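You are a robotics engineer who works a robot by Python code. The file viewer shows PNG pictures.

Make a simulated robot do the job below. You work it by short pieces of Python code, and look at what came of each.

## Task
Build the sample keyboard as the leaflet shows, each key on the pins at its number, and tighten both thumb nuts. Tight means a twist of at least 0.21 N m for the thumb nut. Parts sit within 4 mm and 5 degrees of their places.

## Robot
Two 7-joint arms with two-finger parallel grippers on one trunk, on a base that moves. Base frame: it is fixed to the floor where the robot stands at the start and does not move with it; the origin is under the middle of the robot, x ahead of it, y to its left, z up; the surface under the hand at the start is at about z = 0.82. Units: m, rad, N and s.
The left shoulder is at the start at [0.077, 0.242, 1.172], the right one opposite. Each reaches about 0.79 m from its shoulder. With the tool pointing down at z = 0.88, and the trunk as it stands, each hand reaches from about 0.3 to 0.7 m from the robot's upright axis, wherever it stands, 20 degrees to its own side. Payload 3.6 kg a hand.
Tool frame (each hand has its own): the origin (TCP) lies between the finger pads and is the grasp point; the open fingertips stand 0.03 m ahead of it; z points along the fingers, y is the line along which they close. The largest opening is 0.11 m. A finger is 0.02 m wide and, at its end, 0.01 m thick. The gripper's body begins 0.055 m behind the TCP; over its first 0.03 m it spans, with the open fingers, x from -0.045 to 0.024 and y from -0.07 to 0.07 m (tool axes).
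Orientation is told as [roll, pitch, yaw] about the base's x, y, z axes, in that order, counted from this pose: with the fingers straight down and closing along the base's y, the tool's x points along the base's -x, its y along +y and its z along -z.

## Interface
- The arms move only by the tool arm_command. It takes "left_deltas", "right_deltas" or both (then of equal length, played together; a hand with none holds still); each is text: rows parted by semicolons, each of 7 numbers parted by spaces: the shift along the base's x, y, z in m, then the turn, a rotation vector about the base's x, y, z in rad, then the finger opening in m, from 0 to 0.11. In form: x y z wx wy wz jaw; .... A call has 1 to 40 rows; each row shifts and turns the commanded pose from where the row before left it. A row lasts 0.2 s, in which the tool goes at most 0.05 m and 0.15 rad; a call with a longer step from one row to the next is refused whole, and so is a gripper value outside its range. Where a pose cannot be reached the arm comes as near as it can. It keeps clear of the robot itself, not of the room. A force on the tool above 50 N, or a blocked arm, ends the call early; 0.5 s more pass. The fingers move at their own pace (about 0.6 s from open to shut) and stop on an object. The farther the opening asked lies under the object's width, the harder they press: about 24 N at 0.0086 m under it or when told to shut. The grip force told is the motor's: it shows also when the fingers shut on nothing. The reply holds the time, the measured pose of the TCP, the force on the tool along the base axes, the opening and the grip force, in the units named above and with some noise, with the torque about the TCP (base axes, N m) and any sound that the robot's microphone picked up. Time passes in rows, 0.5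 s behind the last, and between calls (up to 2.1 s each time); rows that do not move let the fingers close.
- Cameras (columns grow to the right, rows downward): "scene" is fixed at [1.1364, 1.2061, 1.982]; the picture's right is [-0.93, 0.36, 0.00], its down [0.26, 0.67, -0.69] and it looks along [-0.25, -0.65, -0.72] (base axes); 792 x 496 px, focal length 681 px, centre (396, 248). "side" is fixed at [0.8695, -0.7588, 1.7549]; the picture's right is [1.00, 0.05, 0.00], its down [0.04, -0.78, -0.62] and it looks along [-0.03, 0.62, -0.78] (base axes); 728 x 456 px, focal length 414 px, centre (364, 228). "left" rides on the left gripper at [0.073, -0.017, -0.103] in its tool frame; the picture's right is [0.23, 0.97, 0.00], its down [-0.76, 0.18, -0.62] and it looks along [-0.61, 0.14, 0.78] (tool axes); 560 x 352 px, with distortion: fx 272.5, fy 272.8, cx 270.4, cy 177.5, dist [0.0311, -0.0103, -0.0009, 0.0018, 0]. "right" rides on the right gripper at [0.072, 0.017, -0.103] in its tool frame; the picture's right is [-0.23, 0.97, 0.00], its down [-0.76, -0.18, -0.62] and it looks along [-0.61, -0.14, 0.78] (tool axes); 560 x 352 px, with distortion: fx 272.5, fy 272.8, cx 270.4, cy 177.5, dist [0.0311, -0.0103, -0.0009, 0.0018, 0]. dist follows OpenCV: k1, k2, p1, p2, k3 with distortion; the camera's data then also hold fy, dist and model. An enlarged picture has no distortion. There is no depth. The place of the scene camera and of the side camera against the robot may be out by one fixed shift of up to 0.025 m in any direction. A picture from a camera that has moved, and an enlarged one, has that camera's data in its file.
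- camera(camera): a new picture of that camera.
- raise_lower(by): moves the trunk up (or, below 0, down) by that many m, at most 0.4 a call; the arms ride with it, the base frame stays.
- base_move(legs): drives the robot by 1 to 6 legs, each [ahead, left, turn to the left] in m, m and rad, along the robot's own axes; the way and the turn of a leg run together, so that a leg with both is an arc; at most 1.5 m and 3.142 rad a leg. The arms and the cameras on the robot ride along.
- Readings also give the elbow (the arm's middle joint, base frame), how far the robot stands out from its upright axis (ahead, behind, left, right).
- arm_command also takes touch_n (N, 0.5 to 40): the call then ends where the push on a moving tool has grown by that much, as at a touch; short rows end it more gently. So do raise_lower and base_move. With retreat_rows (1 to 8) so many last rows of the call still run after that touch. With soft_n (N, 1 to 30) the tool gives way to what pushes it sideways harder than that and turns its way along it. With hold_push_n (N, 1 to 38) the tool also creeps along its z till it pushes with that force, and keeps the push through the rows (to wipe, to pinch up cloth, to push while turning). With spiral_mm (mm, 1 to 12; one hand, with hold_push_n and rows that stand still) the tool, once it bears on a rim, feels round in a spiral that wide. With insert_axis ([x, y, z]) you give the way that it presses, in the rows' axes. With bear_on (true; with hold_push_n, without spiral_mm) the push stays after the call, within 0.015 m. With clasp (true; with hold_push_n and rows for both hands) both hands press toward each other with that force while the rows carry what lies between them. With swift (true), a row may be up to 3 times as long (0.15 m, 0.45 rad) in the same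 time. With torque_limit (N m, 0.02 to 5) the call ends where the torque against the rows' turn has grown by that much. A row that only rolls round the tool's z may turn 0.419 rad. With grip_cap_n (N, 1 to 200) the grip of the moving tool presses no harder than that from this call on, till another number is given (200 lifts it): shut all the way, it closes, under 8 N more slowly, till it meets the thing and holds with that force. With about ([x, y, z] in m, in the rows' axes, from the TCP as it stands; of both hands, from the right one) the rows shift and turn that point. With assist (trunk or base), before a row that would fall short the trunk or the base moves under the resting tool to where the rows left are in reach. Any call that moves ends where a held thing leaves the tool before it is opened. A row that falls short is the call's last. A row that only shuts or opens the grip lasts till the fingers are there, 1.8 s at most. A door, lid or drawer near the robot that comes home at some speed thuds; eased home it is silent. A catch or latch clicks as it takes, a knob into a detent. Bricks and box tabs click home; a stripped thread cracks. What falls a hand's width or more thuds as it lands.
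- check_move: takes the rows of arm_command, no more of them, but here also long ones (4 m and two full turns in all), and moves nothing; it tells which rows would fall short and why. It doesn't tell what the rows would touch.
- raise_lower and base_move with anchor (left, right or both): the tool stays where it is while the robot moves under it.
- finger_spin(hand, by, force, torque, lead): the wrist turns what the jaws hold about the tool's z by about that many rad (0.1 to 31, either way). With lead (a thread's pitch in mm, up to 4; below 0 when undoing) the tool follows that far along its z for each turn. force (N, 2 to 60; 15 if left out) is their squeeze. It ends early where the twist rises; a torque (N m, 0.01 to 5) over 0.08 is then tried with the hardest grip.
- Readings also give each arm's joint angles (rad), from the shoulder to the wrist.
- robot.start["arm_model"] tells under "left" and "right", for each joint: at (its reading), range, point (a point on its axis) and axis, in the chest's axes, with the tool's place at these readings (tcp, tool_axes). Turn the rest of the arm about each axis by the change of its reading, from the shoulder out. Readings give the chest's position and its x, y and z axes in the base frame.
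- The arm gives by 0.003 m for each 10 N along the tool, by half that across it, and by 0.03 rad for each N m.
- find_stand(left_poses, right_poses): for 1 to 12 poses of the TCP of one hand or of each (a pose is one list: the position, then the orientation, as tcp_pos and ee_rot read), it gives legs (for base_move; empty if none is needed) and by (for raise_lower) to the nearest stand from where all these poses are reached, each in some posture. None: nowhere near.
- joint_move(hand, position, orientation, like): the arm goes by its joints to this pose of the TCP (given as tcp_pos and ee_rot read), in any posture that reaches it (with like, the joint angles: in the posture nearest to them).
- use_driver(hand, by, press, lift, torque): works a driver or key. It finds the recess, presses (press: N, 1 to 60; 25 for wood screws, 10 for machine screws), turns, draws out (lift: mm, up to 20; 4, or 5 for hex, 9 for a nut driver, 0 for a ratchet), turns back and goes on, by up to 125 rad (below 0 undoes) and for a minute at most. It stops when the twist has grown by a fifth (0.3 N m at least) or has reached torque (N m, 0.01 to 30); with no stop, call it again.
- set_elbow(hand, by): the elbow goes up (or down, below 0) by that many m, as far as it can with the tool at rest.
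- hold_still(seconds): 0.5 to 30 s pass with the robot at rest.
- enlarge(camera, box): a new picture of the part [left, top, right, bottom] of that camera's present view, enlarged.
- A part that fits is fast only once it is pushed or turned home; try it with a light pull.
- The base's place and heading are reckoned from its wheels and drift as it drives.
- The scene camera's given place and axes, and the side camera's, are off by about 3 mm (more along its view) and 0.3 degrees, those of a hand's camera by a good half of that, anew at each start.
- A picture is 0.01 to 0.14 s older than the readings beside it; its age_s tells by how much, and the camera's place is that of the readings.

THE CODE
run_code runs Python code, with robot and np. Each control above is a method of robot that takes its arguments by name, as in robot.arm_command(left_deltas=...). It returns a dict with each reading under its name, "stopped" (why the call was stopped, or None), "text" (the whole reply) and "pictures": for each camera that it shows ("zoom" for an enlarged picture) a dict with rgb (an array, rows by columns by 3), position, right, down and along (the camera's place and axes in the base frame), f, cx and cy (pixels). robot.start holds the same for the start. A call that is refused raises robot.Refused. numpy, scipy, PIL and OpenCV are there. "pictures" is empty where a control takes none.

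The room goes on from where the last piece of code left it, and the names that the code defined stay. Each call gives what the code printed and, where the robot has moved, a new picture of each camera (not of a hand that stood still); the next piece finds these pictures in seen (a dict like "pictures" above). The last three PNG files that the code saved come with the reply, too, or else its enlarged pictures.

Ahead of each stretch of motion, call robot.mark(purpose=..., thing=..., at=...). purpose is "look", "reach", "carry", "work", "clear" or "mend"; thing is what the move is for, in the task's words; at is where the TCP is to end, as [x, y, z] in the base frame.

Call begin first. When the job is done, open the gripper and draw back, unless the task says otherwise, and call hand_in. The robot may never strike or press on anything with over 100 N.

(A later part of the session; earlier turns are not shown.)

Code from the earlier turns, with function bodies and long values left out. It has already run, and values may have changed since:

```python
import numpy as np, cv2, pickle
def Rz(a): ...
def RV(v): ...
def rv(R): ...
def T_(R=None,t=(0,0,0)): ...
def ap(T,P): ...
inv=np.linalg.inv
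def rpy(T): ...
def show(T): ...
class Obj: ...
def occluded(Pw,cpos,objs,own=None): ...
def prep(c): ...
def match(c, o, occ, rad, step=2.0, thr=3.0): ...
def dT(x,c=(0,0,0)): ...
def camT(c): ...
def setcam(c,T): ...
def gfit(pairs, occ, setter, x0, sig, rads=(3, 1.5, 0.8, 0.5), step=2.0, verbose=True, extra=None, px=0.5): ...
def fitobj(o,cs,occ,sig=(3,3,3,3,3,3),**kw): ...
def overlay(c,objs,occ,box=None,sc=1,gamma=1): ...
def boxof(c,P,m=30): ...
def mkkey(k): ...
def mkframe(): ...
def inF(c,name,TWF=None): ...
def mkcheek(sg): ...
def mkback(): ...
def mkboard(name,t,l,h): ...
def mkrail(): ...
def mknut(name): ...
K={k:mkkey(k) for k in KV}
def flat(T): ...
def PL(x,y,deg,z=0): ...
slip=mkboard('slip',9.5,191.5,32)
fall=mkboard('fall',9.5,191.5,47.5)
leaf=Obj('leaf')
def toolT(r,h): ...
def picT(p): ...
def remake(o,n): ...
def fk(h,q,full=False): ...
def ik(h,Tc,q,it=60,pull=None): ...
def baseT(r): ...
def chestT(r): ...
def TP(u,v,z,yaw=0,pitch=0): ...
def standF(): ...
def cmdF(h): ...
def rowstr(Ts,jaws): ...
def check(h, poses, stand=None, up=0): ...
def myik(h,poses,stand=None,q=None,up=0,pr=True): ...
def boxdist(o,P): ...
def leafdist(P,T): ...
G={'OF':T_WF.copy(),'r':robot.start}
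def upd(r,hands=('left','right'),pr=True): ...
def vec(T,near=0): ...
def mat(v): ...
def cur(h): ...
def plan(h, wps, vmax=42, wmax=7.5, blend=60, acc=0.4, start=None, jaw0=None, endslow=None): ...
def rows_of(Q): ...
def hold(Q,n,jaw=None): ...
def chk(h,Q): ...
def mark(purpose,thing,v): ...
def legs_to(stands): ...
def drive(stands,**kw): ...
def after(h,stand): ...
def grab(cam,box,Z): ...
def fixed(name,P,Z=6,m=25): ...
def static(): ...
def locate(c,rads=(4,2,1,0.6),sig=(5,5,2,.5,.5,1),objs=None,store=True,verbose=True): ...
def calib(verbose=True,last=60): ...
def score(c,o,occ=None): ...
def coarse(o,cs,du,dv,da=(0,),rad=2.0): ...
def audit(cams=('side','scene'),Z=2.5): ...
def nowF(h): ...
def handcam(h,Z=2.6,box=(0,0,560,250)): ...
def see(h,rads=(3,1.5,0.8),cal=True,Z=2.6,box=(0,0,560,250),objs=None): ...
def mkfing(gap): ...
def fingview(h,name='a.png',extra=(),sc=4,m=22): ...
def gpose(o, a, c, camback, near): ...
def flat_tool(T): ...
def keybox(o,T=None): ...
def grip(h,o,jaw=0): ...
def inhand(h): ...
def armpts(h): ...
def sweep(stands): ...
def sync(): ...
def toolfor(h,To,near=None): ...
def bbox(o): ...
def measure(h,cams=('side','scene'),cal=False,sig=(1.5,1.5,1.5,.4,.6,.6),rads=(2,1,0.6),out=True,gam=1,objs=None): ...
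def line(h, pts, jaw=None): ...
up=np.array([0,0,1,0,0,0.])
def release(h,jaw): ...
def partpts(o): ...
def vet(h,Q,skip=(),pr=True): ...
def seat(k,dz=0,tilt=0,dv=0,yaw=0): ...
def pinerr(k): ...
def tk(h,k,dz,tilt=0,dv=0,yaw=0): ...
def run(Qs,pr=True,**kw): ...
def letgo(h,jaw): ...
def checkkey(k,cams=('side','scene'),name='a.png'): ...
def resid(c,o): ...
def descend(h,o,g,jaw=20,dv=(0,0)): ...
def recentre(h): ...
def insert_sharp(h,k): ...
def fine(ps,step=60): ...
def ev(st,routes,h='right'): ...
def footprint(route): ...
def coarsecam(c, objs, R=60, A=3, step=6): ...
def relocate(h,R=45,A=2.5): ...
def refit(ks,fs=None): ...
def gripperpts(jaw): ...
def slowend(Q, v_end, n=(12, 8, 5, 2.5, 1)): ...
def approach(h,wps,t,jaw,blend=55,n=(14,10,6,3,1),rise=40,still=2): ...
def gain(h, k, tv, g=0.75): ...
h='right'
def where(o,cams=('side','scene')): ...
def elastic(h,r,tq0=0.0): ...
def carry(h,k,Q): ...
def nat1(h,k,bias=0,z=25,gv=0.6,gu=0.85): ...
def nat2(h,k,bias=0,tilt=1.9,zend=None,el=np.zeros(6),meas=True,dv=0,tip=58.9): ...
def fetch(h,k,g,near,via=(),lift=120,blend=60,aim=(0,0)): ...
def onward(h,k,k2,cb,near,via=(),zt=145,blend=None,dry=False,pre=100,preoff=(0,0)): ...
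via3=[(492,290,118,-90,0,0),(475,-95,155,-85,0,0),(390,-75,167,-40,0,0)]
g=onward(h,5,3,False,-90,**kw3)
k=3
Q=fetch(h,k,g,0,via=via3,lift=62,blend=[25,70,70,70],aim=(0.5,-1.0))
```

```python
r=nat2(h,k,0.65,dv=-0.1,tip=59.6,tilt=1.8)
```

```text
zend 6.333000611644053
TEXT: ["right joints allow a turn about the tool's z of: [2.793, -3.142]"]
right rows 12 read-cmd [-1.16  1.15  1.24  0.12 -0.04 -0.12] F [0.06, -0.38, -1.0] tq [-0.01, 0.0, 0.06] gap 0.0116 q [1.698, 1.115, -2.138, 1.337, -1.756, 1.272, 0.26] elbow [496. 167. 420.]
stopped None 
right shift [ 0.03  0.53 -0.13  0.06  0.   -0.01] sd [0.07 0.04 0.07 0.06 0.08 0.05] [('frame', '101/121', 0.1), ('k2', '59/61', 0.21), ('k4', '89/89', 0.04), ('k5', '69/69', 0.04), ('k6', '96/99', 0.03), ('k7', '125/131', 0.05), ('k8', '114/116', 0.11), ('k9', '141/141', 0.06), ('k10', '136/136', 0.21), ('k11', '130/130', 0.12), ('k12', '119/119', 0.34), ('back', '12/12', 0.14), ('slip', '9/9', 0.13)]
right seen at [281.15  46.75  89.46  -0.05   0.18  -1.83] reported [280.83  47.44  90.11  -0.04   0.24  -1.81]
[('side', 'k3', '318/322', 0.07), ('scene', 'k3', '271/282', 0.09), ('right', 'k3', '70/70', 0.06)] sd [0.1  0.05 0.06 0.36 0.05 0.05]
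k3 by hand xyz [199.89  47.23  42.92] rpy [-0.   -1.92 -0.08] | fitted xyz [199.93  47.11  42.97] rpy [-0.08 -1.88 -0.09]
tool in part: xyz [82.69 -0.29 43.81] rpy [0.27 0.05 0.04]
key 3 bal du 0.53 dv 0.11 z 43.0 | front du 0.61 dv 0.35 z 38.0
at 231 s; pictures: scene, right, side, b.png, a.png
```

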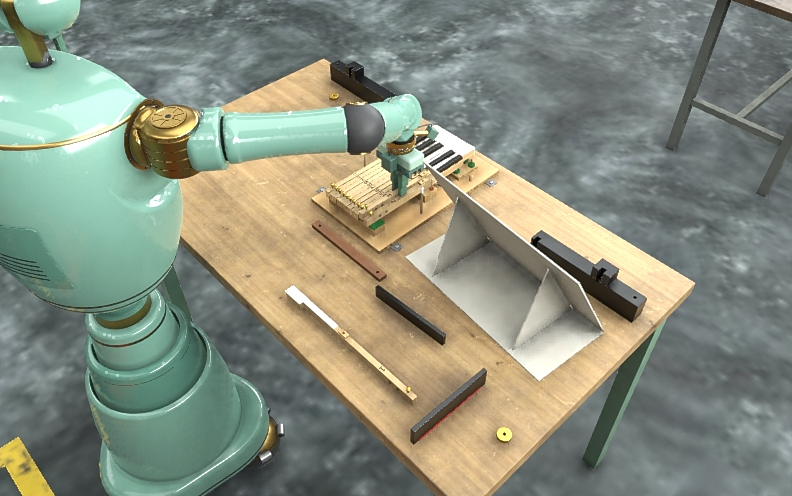

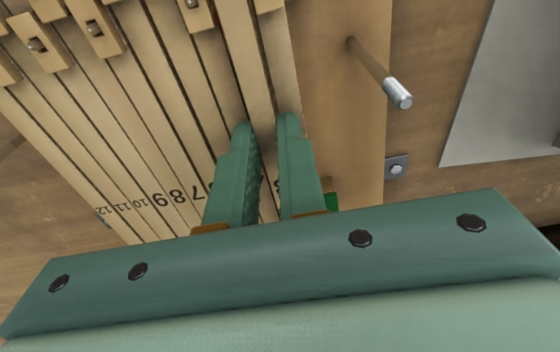

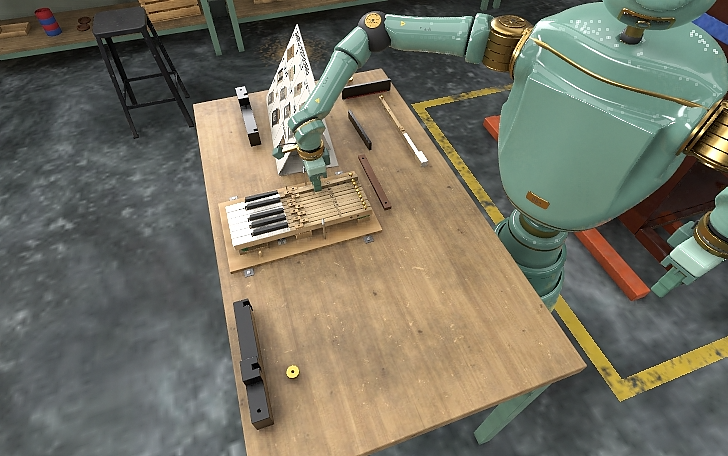

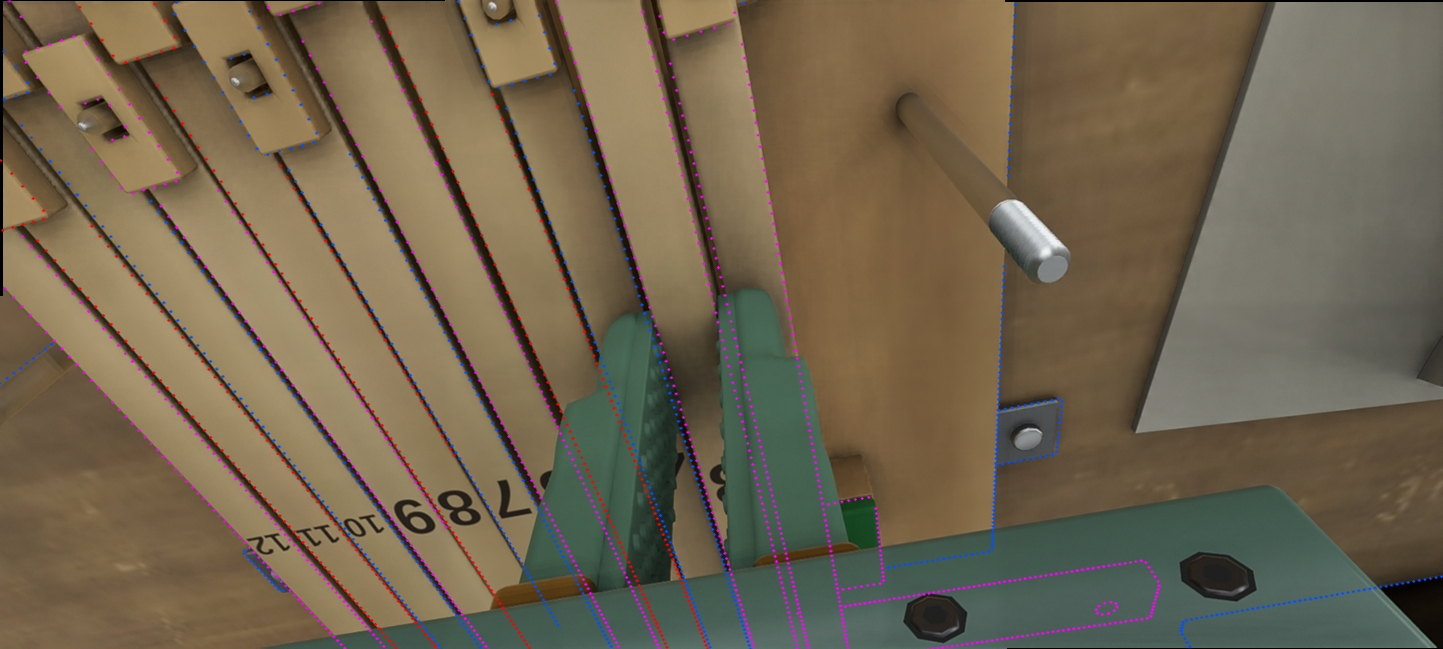

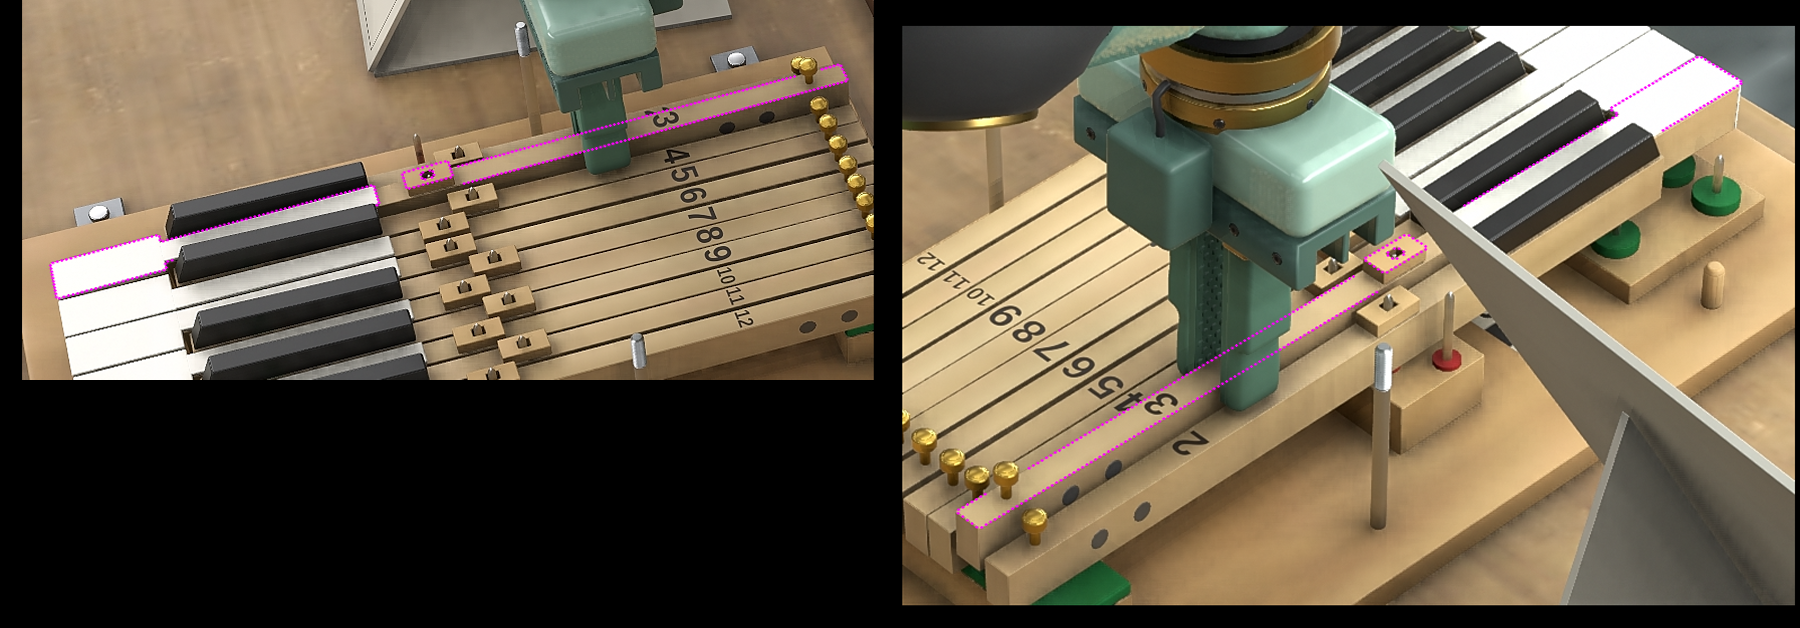

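```python
kw1=dict(via=[(470,60,142,45,0,0)],pre=85,blend=[25,80,35])
Qg=onward(h,3,1,False,90,dry=True,**kw1)
g1=gpose(K[1],82,42,False,90)
sv=(G['held'].pop(h),G['inhand'][h].copy(),K[1].T.copy())
G['held'][h]=K[1]; G['inhand'][h]=inv(mat(np.r_[g1,0]))@K[1].T
t=toolfor(h,seat(1,38),0)
via1=[(470,60,158,42,0,0),(350,35,160,10,0,0)]
wps=[(g1+85*up,0)]+[(np.array(w,float),0) for w in via1]+[(t+36*up,0),(t+16.5*up,0)]
Qr=plan(h,wps,blend=[45,70,50,18],start=g1,jaw0=0); vet(h,Qr)
vet(h,np.array([np.r_[toolfor(h,seat(1,z,tl),0),17] for z,tl in ((38,0),(25,0.5),(7,2))]))
K[1].T=sv[2]; G['held'][h]=sv[0]; G['inhand'][h]=sv[1]
print(chk(h,np.vstack([Qg[::2],Qr])))
print([(show(leaf.T),leaf.boxes)])
```

```text
arm-leaf 52 52 53 49 45 47 54 66 75 84 94 108 123 139 156 173 191 202 205 205 205
grip-obj 2k4 4k3 29k3 48frame 45k3 30k3 29k3 36k3 57k3 82k3 97rail 83slip 77slip 80slip 77k1 75k1 70k1 47k1 37k1 37k1 37k1
every row is in reach j7 [ 0.25 -1.91] j4 [1.33 2.3 ]
arm-leaf 224 221 209 191 172 154 137 121 104 90 82 76 68 61 57 49 35 28 27
grip-obj 89slip 97slip 116slip 121slip 111slip 97slip 88slip 86slip 95slip 110rail 88k3 66k3 49k3 45k3 46k3 55k3 44frame 22frame 13frame
part-leaf 338 333 320 300 287 259 236 218 206 199 196 190 180 168 158 142 118 107 107
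part-obj 52fall 52fall 52fall 67fall 102slip 87slip 80slip 49k9 33k10 37k12 37frame 21frame 33k3 33k3 33k3 32k3 31k3 20frame 18frame
part-chest 176 176 175 176 190 215 247 276 295 294 283 272 271 277 286 308 342 360 362
right hand would fall short: row 8, 9, 10, 11, 12, 13, 14, 15, 16, 17 (row 8: the arm is stretched; short by 0.004 m and 0.017 rad; no clear posture reaches the last pose from here; it does with the base 0.3 m ahead and 0.0 to the left and the trunk moved by -0.15; with assist the robot looks for a place from which the rows are in reach) j7 [-1.84  0.14] j4 [1.41 2.32]
arm-leaf 24 24 24
grip-obj 11frame 10frame 1k2
part-leaf 107 108 109
part-obj 5k2 1k3 1k3
part-chest 363 364 365
every row is in reach j7 [0.2  0.17] j4 [1.3  1.39]
every row is in reach
[('xyz [212. 402.   0.] rpy [ 0.   29.35 -5.3 ]', [(array([  -3., -209.,    0.]), array([  3., 209., 305.]))])]
at 231 s; pictures: scene, side
```

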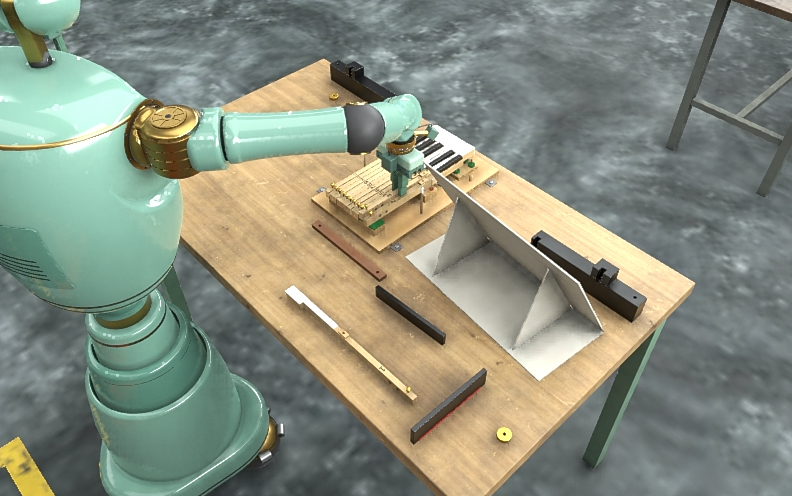

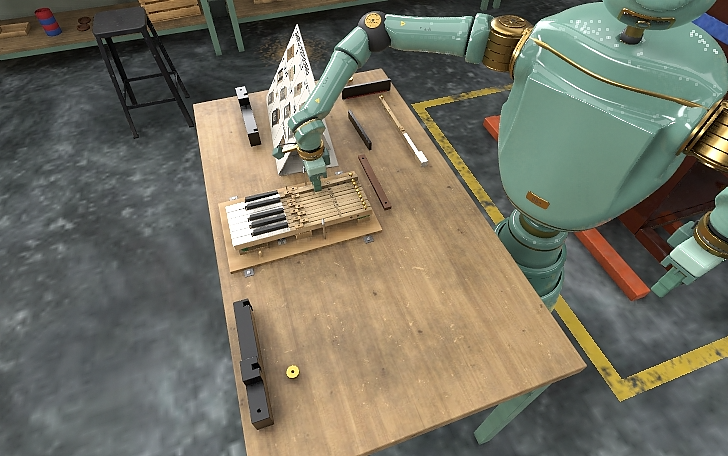

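```python
where(K[1]); g=onward(h,3,1,False,90,**kw1)
```

```text
k1 [(385, 387, 0.08), (392, 392, 0.06)]
TEXT: ["right joints allow a turn about the tool's z of: [2.793, -3.142]"]
TEXT: ["right joints allow a turn about the tool's z of: [5.061, -1.047]"]
right rows 20 read-cmd [ 1.13  0.52  0.2  -0.01 -0.3   0.16] F [-0.38, 0.05, -0.03] tq [0.0, -0.01, 0.04] gap 0.0213 q [1.382, 2.381, -2.103, 1.911, -1.857, 0.951, -1.899] elbow [842. 292. 478.]
None
right shift [ 1.27 -0.97  1.14  0.05  0.02 -0.28] sd [0.1  0.31 0.43 0.28 0.35 0.11] [('k1', '123/123', 0.02), ('slip', '110/110', 0.02)]
X left [ 0.49 -1.   -1.    0.1  -0.11  0.1 ] right [-1.06  0.64  3.4  -0.24  0.15  0.08] OF xyz [456.84 -78.34 820.19] rpy [-0.    0.01 21.95]
   right 5 [-0.27  1.08  0.19  0.05  0.    0.27]
right seen at [635.44 335.96  88.13  90.34  -0.25   0.17] reported [635.17 336.74  88.33  90.41  -0.24   0.18]
(124, 124, 0.06) [ 1.27 -0.72 46.13 -0.09 -0.25  0.17]
3 xyz [199.99  47.1   36.9 ] rpy [-0.16 -0.07 -0.1 ] [('330/330', 0.04), ('302/302', 0.1)] key 3 bal du 0.59 dv 0.10 z 36.9 | front du 0.59 dv 0.37 z 36.7
2 xyz [216.04  60.56  37.16] rpy [-0.54  0.09  0.04] [('227/229', 0.04), ('264/264', 0.09)] key 2 bal du -0.36 dv -0.54 z 37.2 | front du -0.36 dv -0.62 z 37.4
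4 xyz [216.14  32.45  37.26] rpy [-0.23  0.14 -0.35] [('251/251', 0.1), ('259/259', 0.07)] key 4 bal du -0.26 dv -0.45 z 37.3 | front du -0.25 dv 0.30 z 37.6
at 236 s; pictures: scene, right, side, b.png
```

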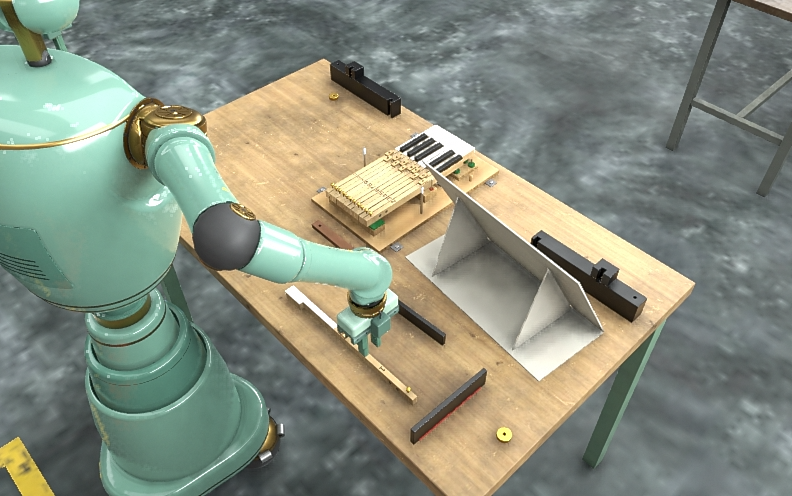

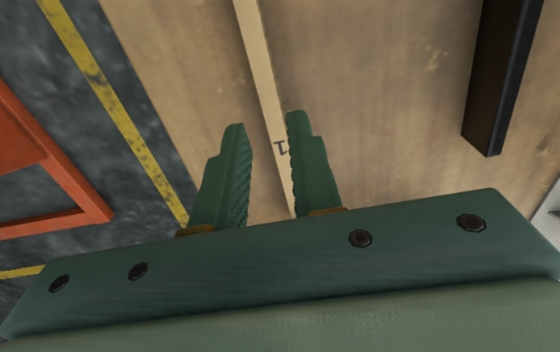

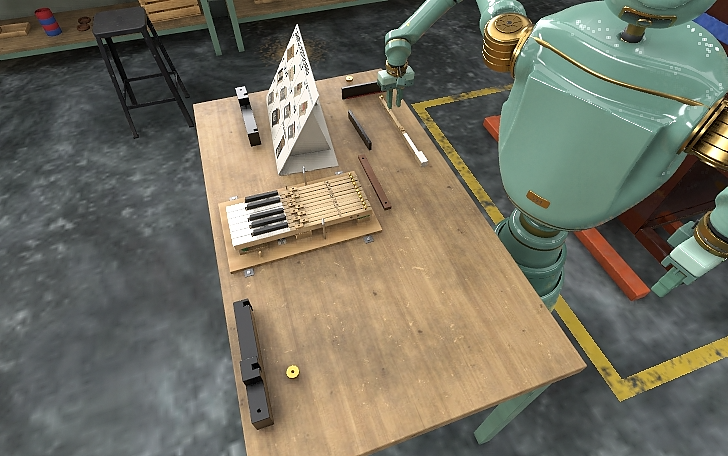

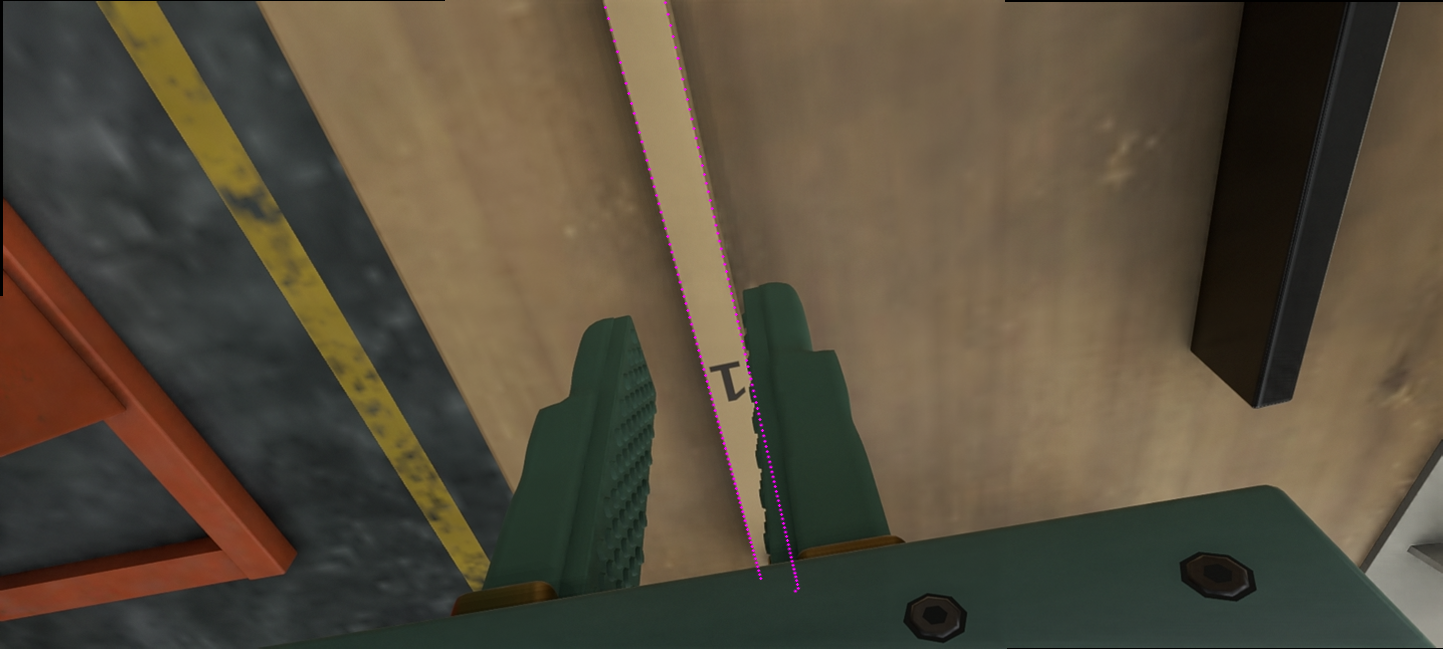

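```python
k=1; o=K[k]
c=descend(h,o,g,22,dv=(0.8,0))
r=grip(h,o); assert abs(r[h+'_finger_gap']*1000-11.4)<1.3; recentre(h); print(inhand(h))
v0=cur(h); t=toolfor(h,seat(k,38),0)
wps=[(v0+85*up,0)]+[(np.array(w,float),0) for w in [(470,60,163,42,0,0),(345,38,160,8,0,0)]]
Q=approach(h,wps,t,0,blend=[45,70,45],n=(8,5,2.5,1),rise=22); vet(h,Q); print(np.round(Q[:,:4]))
```

```text
right shift [-0.01 -0.13  0.02 -0.01 -0.01 -0.07] sd [0.06 0.25 0.18 0.11 0.12 0.07] [('k1', '123/123', 0.03), ('slip', '110/110', 0.02)]
right seen at [635.43 335.84  88.15  90.3   -0.25   0.17] reported [635.17 336.74  88.33  90.41  -0.24   0.18]
k1 match 123 123 0.04
TEXT: ["right joints allow a turn about the tool's z of: [5.061, -1.222]"]
right rows 6 read-cmd [-0.91 -1.72  0.02 -0.23  0.12 -0.17] F [-0.3, 0.2, -0.1] tq [0.03, -0.01, 0.04] gap 0.0213 q [1.475, 2.292, -2.269, 1.822, -1.894, 0.846, -1.822] elbow [824. 302. 445.]
right shift [-0.03 -1.2  -0.25  0.01 -0.02  0.  ] sd [0.07 0.28 0.2  0.11 0.12 0.09] [('k1', '106/106', 0.06), ('slip', '68/68', 0.04)]
right seen at [634.93 335.49  41.75  90.21   0.13  -0.18] reported [633.79 335.87  42.2   90.31   0.13  -0.16]
match 106 106 0.06 err [-0.04 -1.2  -0.25 -0.22  0.13 -0.18]
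TEXT: ["right joints allow a turn about the tool's z of: [5.061, -1.222]"]
gap 0.0114 23.6 F [1.0, 0.2, 0.2]
tool in part: xyz [80.79  0.   41.75] rpy [ 0.   -0.13  0.  ]
arm-leaf 225 221 210 193 174 156 139 123 107 92 83 77 69 60 55 53 42 31 27 26 25 25 25 25 25
grip-obj 89slip 96slip 117slip 122slip 114slip 100slip 90slip 89slip 95slip 113rail 100k2 79k2 66k2 60k2 59k3 60k4 62frame 29frame 13frame 10frame 10frame 10frame 10frame 10frame 10frame
part-leaf 339 334 322 302 289 261 238 219 206 198 195 190 181 169 159 149 129 108 107 107 107 107 107 107 107
part-obj 52fall 52fall 52fall 66fall 101fall 89slip 83slip 56k9 37k11 41k12 45k8 26frame 32frame 48k3 47k3 46k3 44k3 24frame 18frame 12k2 8k2 6k2 5k2 5k2 5k2
part-chest 176 176 175 176 189 213 243 271 294 295 286 273 270 274 282 295 324 357 362 363 363 363 363 363 363
every row is in reach j7 [-1.81  0.14] j4 [1.38 2.32]
[[635. 335.  42.  90.]
 [635. 335.  51.  90.]
 [635. 335.  77.  90.]
 [630. 327. 115.  89.]
 [612. 297. 132.  83.]
 [591. 262. 136.  77.]
 [571. 228. 141.  71.]
 [550. 194. 145.  65.]
 [530. 160. 150.  59.]
 [509. 125. 154.  53.]
 [487.  92. 159.  47.]
 [461.  68. 161.  40.]
 [435.  55. 162.  33.]
 [409.  49. 162.  25.]
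 [383.  45. 161.  18.]
 [354.  42. 160.  11.]
 [318.  54. 158.   5.]
 [284.  73. 150.   1.]
 [280.  75. 133.   0.]
 [280.  75. 125.   0.]
 [280.  75. 120.   0.]
 [280.  75. 118.   0.]
 [280.  75. 117.   0.]
 [280.  75. 117.   0.]
 [280.  75. 117.   0.]]
at 238 s; pictures: scene, right, side, 1336_zoom.png, 1337_zoom.png, 1338_zoom.png
```

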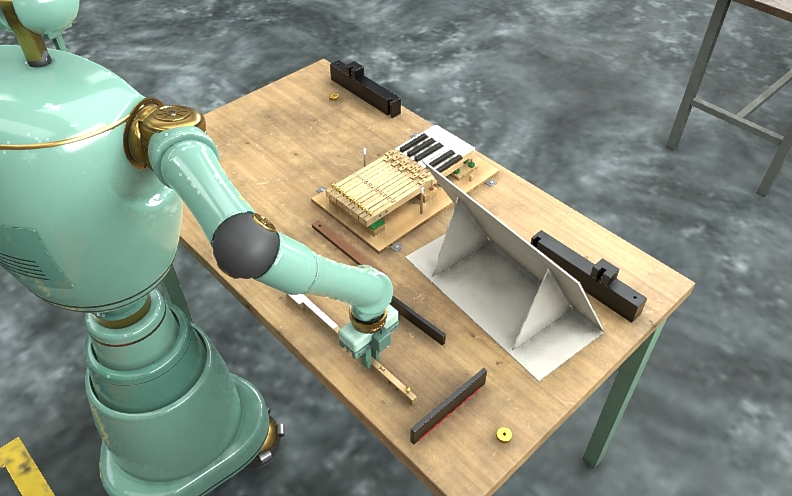

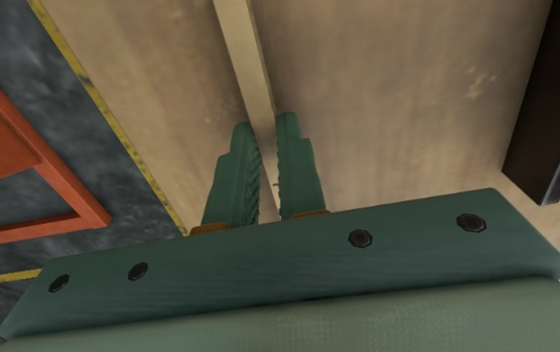

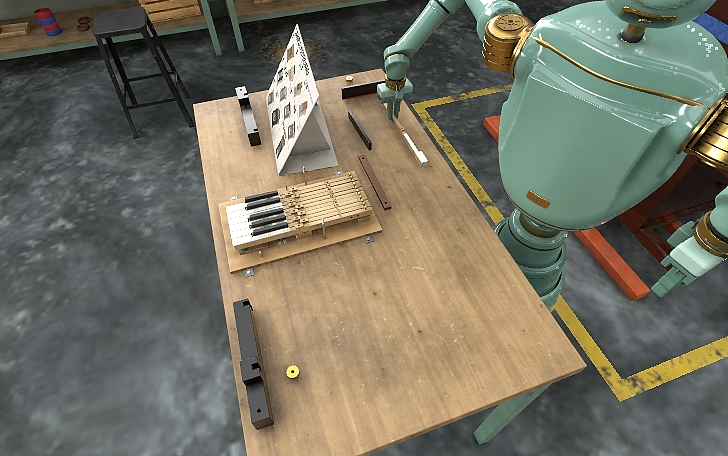

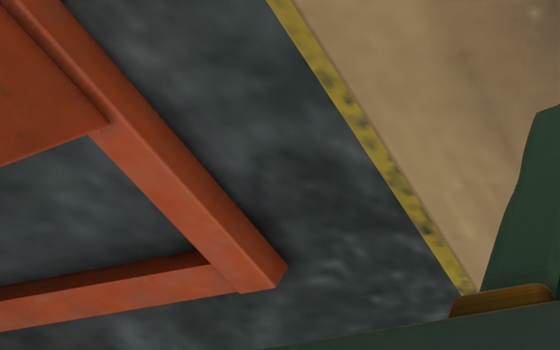

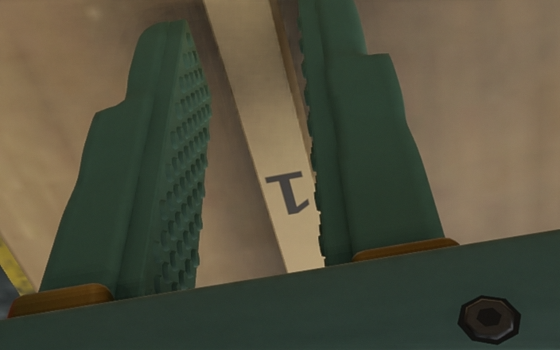

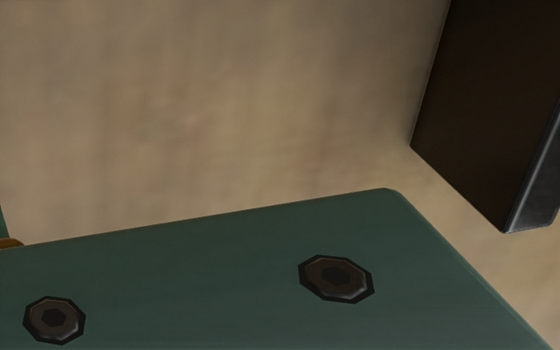

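```python
i=int(np.argmin(np.abs(Q[:,0]-318)))
a,b=Q[i],Q[i+2]
mid=[a+(b-a)*np.r_[s,s,sz,s,s,s,0] for s,sz in ((0.58,0.15),(0.88,0.42),(0.99,0.72))]
Q2=np.vstack([Q[:i+1],mid,Q[i+2:]]); print(np.round(Q2[i-1:i+7,:4]))
Q2[i+2:,1]-=0.5
r=carry(h,k,Q2)
```

```text
[[354.  42. 160.  11.]
 [318.  54. 158.   5.]
 [296.  66. 154.   2.]
 [285.  73. 148.   1.]
 [281.  75. 140.   0.]
 [280.  75. 133.   0.]
 [280.  75. 125.   0.]
 [280.  75. 120.   0.]]
TEXT: ["right joints allow a turn about the tool's z of: [2.967, -3.142]"]
right rows 26 read-cmd [ 0.24  1.99 -0.72  0.09 -0.04 -0.24] F [-0.06, 0.15, -0.65] tq [0.04, -0.03, 0.0] gap 0.0114 q [1.389, 1.243, -1.616, 1.365, -2.026, 1.492, 0.136] elbow [527. 202. 397.]
None
right shift [-0.74  1.58 -1.14 -0.15  0.2   0.13] sd [0.06 0.04 0.07 0.05 0.07 0.05] [('frame', '159/192', 0.05), ('k2', '51/51', 0.07), ('k3', '90/90', 0.03), ('k4', '103/103', 0.04), ('k5', '116/120', 0.04), ('k6', '147/155', 0.04), ('k7', '170/174', 0.07), ('k8', '123/123', 0.08), ('k9', '150/150', 0.07), ('k10', '160/160', 0.17), ('k11', '152/152', 0.11), ('k12', '141/142', 0.43), ('slip', '18/28', 0.1)]
right seen at [279.62  76.39 115.53   0.16  -0.13  -0.26] reported [279.8   76.43 116.19   0.19  -0.04  -0.35]
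[('side', 'k1', '342/367', 0.13), ('scene', 'k1', '305/316', 0.09), ('right', 'k1', '69/70', 0.12)] sd [0.11 0.06 0.07 0.36 0.05 0.05]
k1 by hand xyz [198.92  76.08  73.6 ] rpy [-0.13 -0.13  0.16] | fitted xyz [198.05  76.04  73.66] rpy [-0.28 -0.17  0.33]
tool in part: xyz [81.69 -0.32 41.63] rpy [ 0.15 -0.09 -0.17]
key 1 bal du -1.35 dv 0.84 z 73.7 | front du -1.32 dv -0.02 z 73.2
at 243 s; pictures: scene, right, side, b.png, a.png
```

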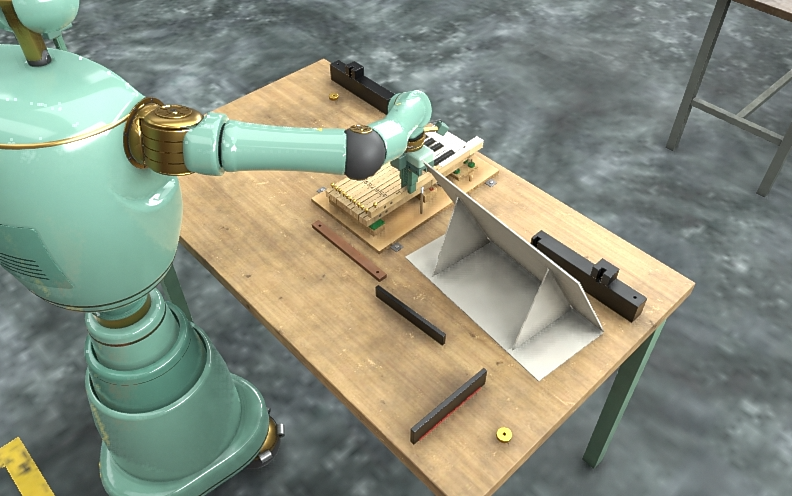

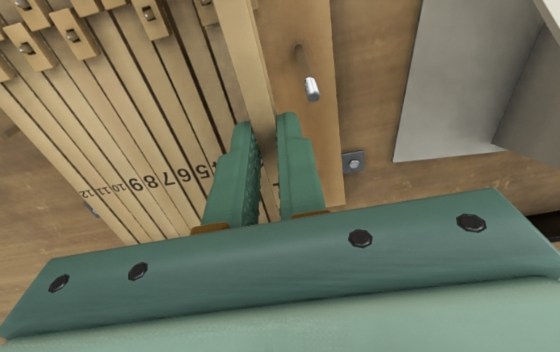

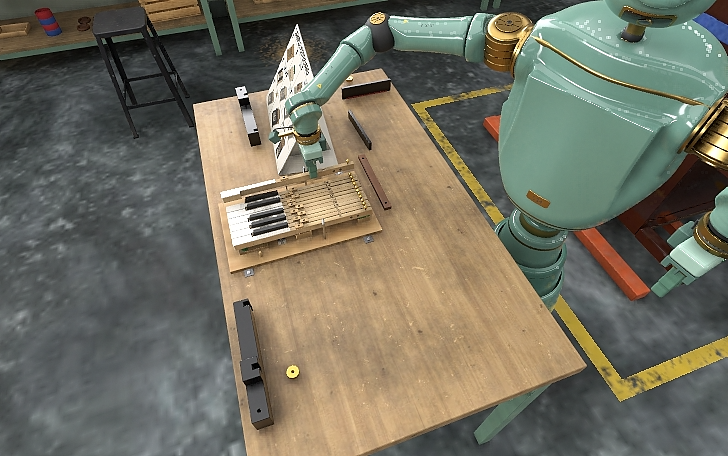

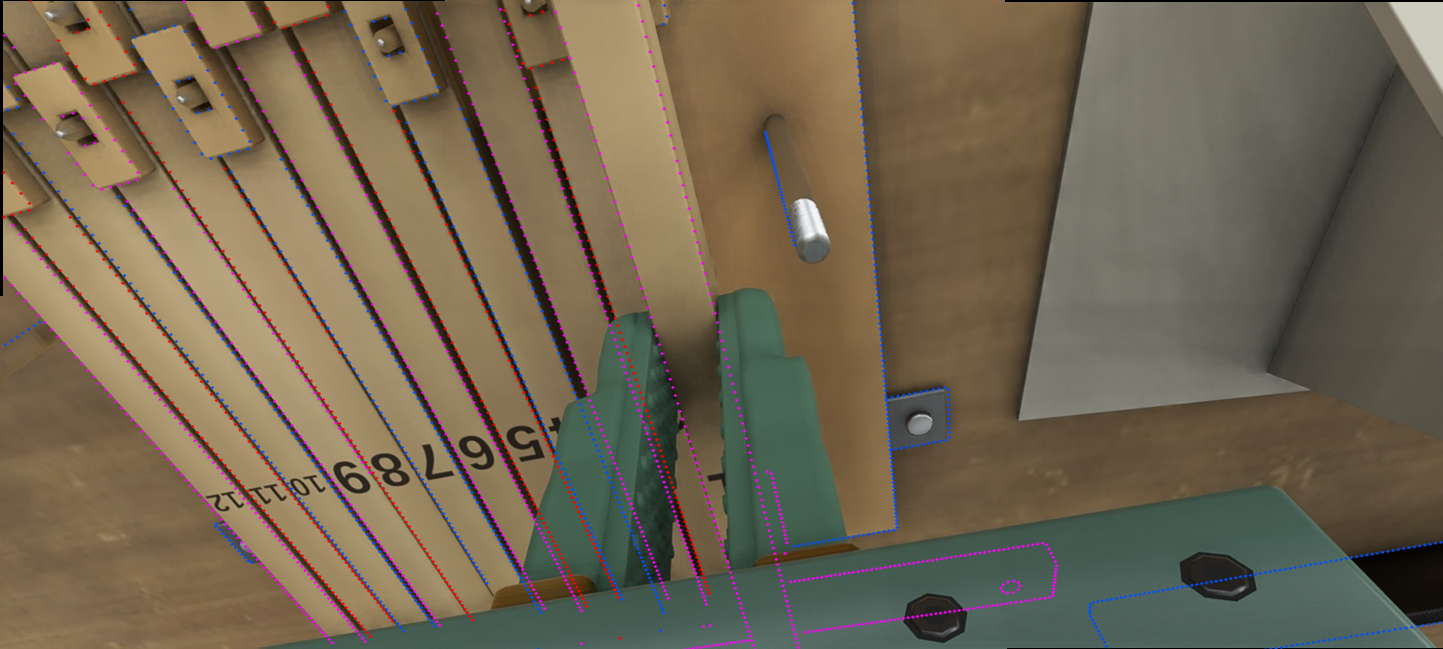

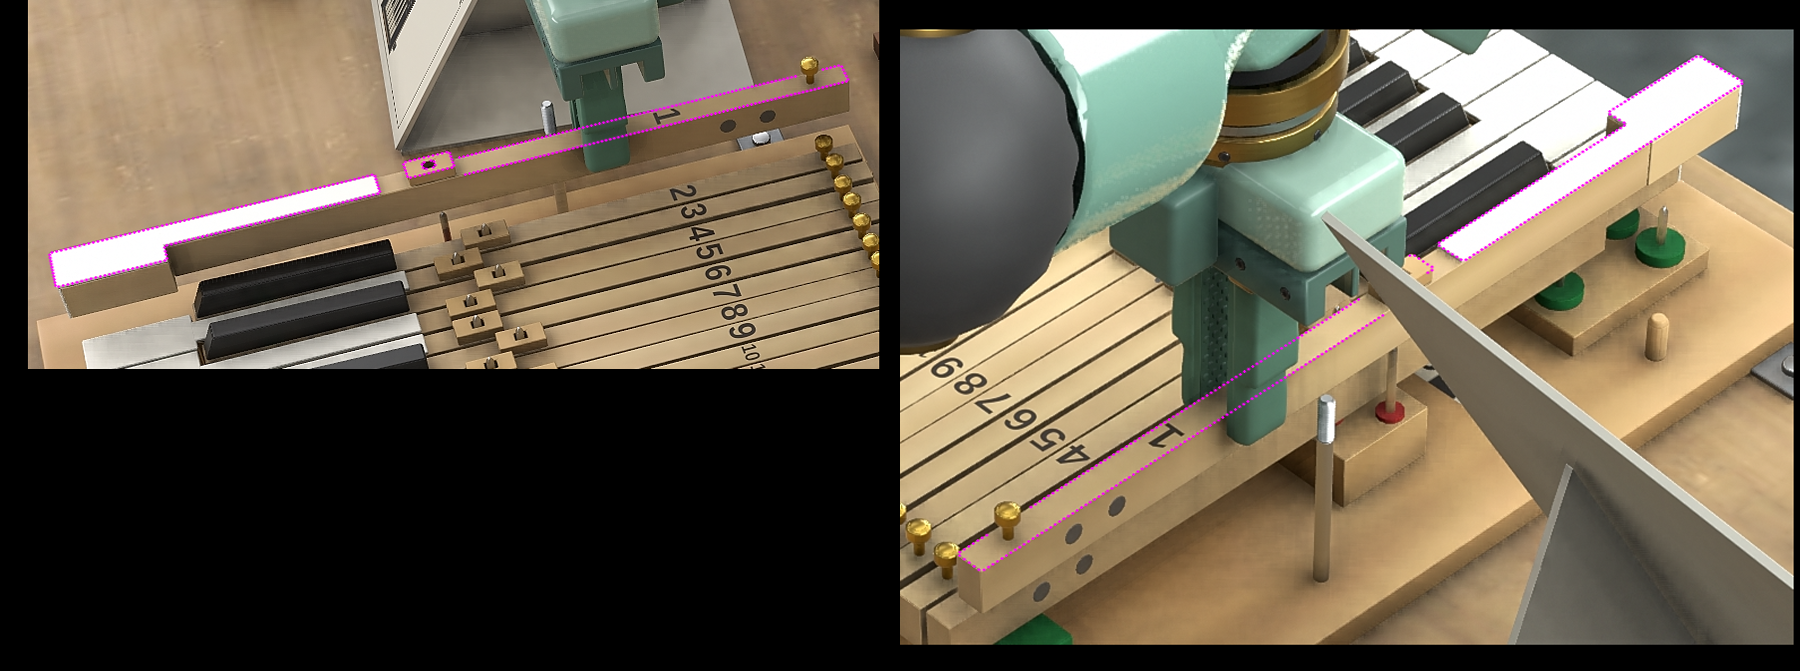

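```python
vet(h,line(h,[(tk(h,k,25,0.5),1),(tk(h,k,7,2),1)]))
r=nat1(h,k,0.5,gv=0.4,gu=0.65)
```

```text
arm-leaf 24 24 24
grip-obj 9frame 10frame 1k2
part-leaf 106 108 109
part-obj 5k2 2k3 1k3
part-chest 365 364 365
every row is in reach j7 [0.14 0.13] j4 [1.29 1.37]
STOPPED: stopped in row 6 (right hand): the force on the tool changed by as much as was asked; the commanded pose now lies on the row's line, as far along as the tool got
TEXT: ["right joints allow a turn about the tool's z of: [2.967, -3.142]", "stopped in row 6 (right hand): the force on the tool changed by as much as was asked; the commanded pose now lies on the row's line, as far along as the tool got"]
right rows 9 read-cmd [-0.86 -0.12  4.33  0.33  0.1   0.14] F [0.5, 0.2, 0.1] tq [0.0, -0.03, 0.0] gap 0.0114 q [1.377, 1.225, -1.618, 1.346, -2.025, 1.487, 0.134] elbow [524. 195. 394.]
stopped stopped in row 6 (right hand): the force on the tool changed by as much as was asked; the commanded pose now lies on the row's line, as far along as the tool got
right shift [ 0.02  0.07  0.43  0.14 -0.1  -0.02] sd [0.06 0.04 0.08 0.05 0.08 0.05] [('frame', '162/198', 0.06), ('k2', '48/48', 0.1), ('k3', '85/85', 0.04), ('k4', '101/101', 0.04), ('k5', '115/119', 0.06), ('k6', '149/158', 0.04), ('k7', '169/173', 0.06), ('k8', '117/117', 0.11), ('k9', '141/141', 0.05), ('k10', '147/147', 0.15), ('k11', '139/139', 0.1), ('k12', '128/128', 0.39), ('slip', '15/24', 0.22)]
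right seen at [279.21  75.53 109.14   0.1    0.24  -0.61] reported [279.46  75.61 109.37   0.14   0.25  -0.64]
[('side', 'k1', '367/367', 0.1), ('scene', 'k1', '304/316', 0.09), ('right', 'k1', '70/71', 0.09)] sd [0.11 0.06 0.07 0.36 0.05 0.05]
k1 by hand xyz [197.9   75.54  66.77] rpy [ 0.09 -0.52  0.26] | fitted xyz [197.89  75.5   66.57] rpy [ 0.01 -0.58  0.27]
tool in part: xyz [81.75 -0.34 41.75] rpy [ 0.23 -0.02 -0.17]
key 1 bal du -1.51 dv 0.30 z 66.6 | front du -1.48 dv -0.40 z 65.0
at 245 s; pictures: scene, right, side, b.png, a.png
```

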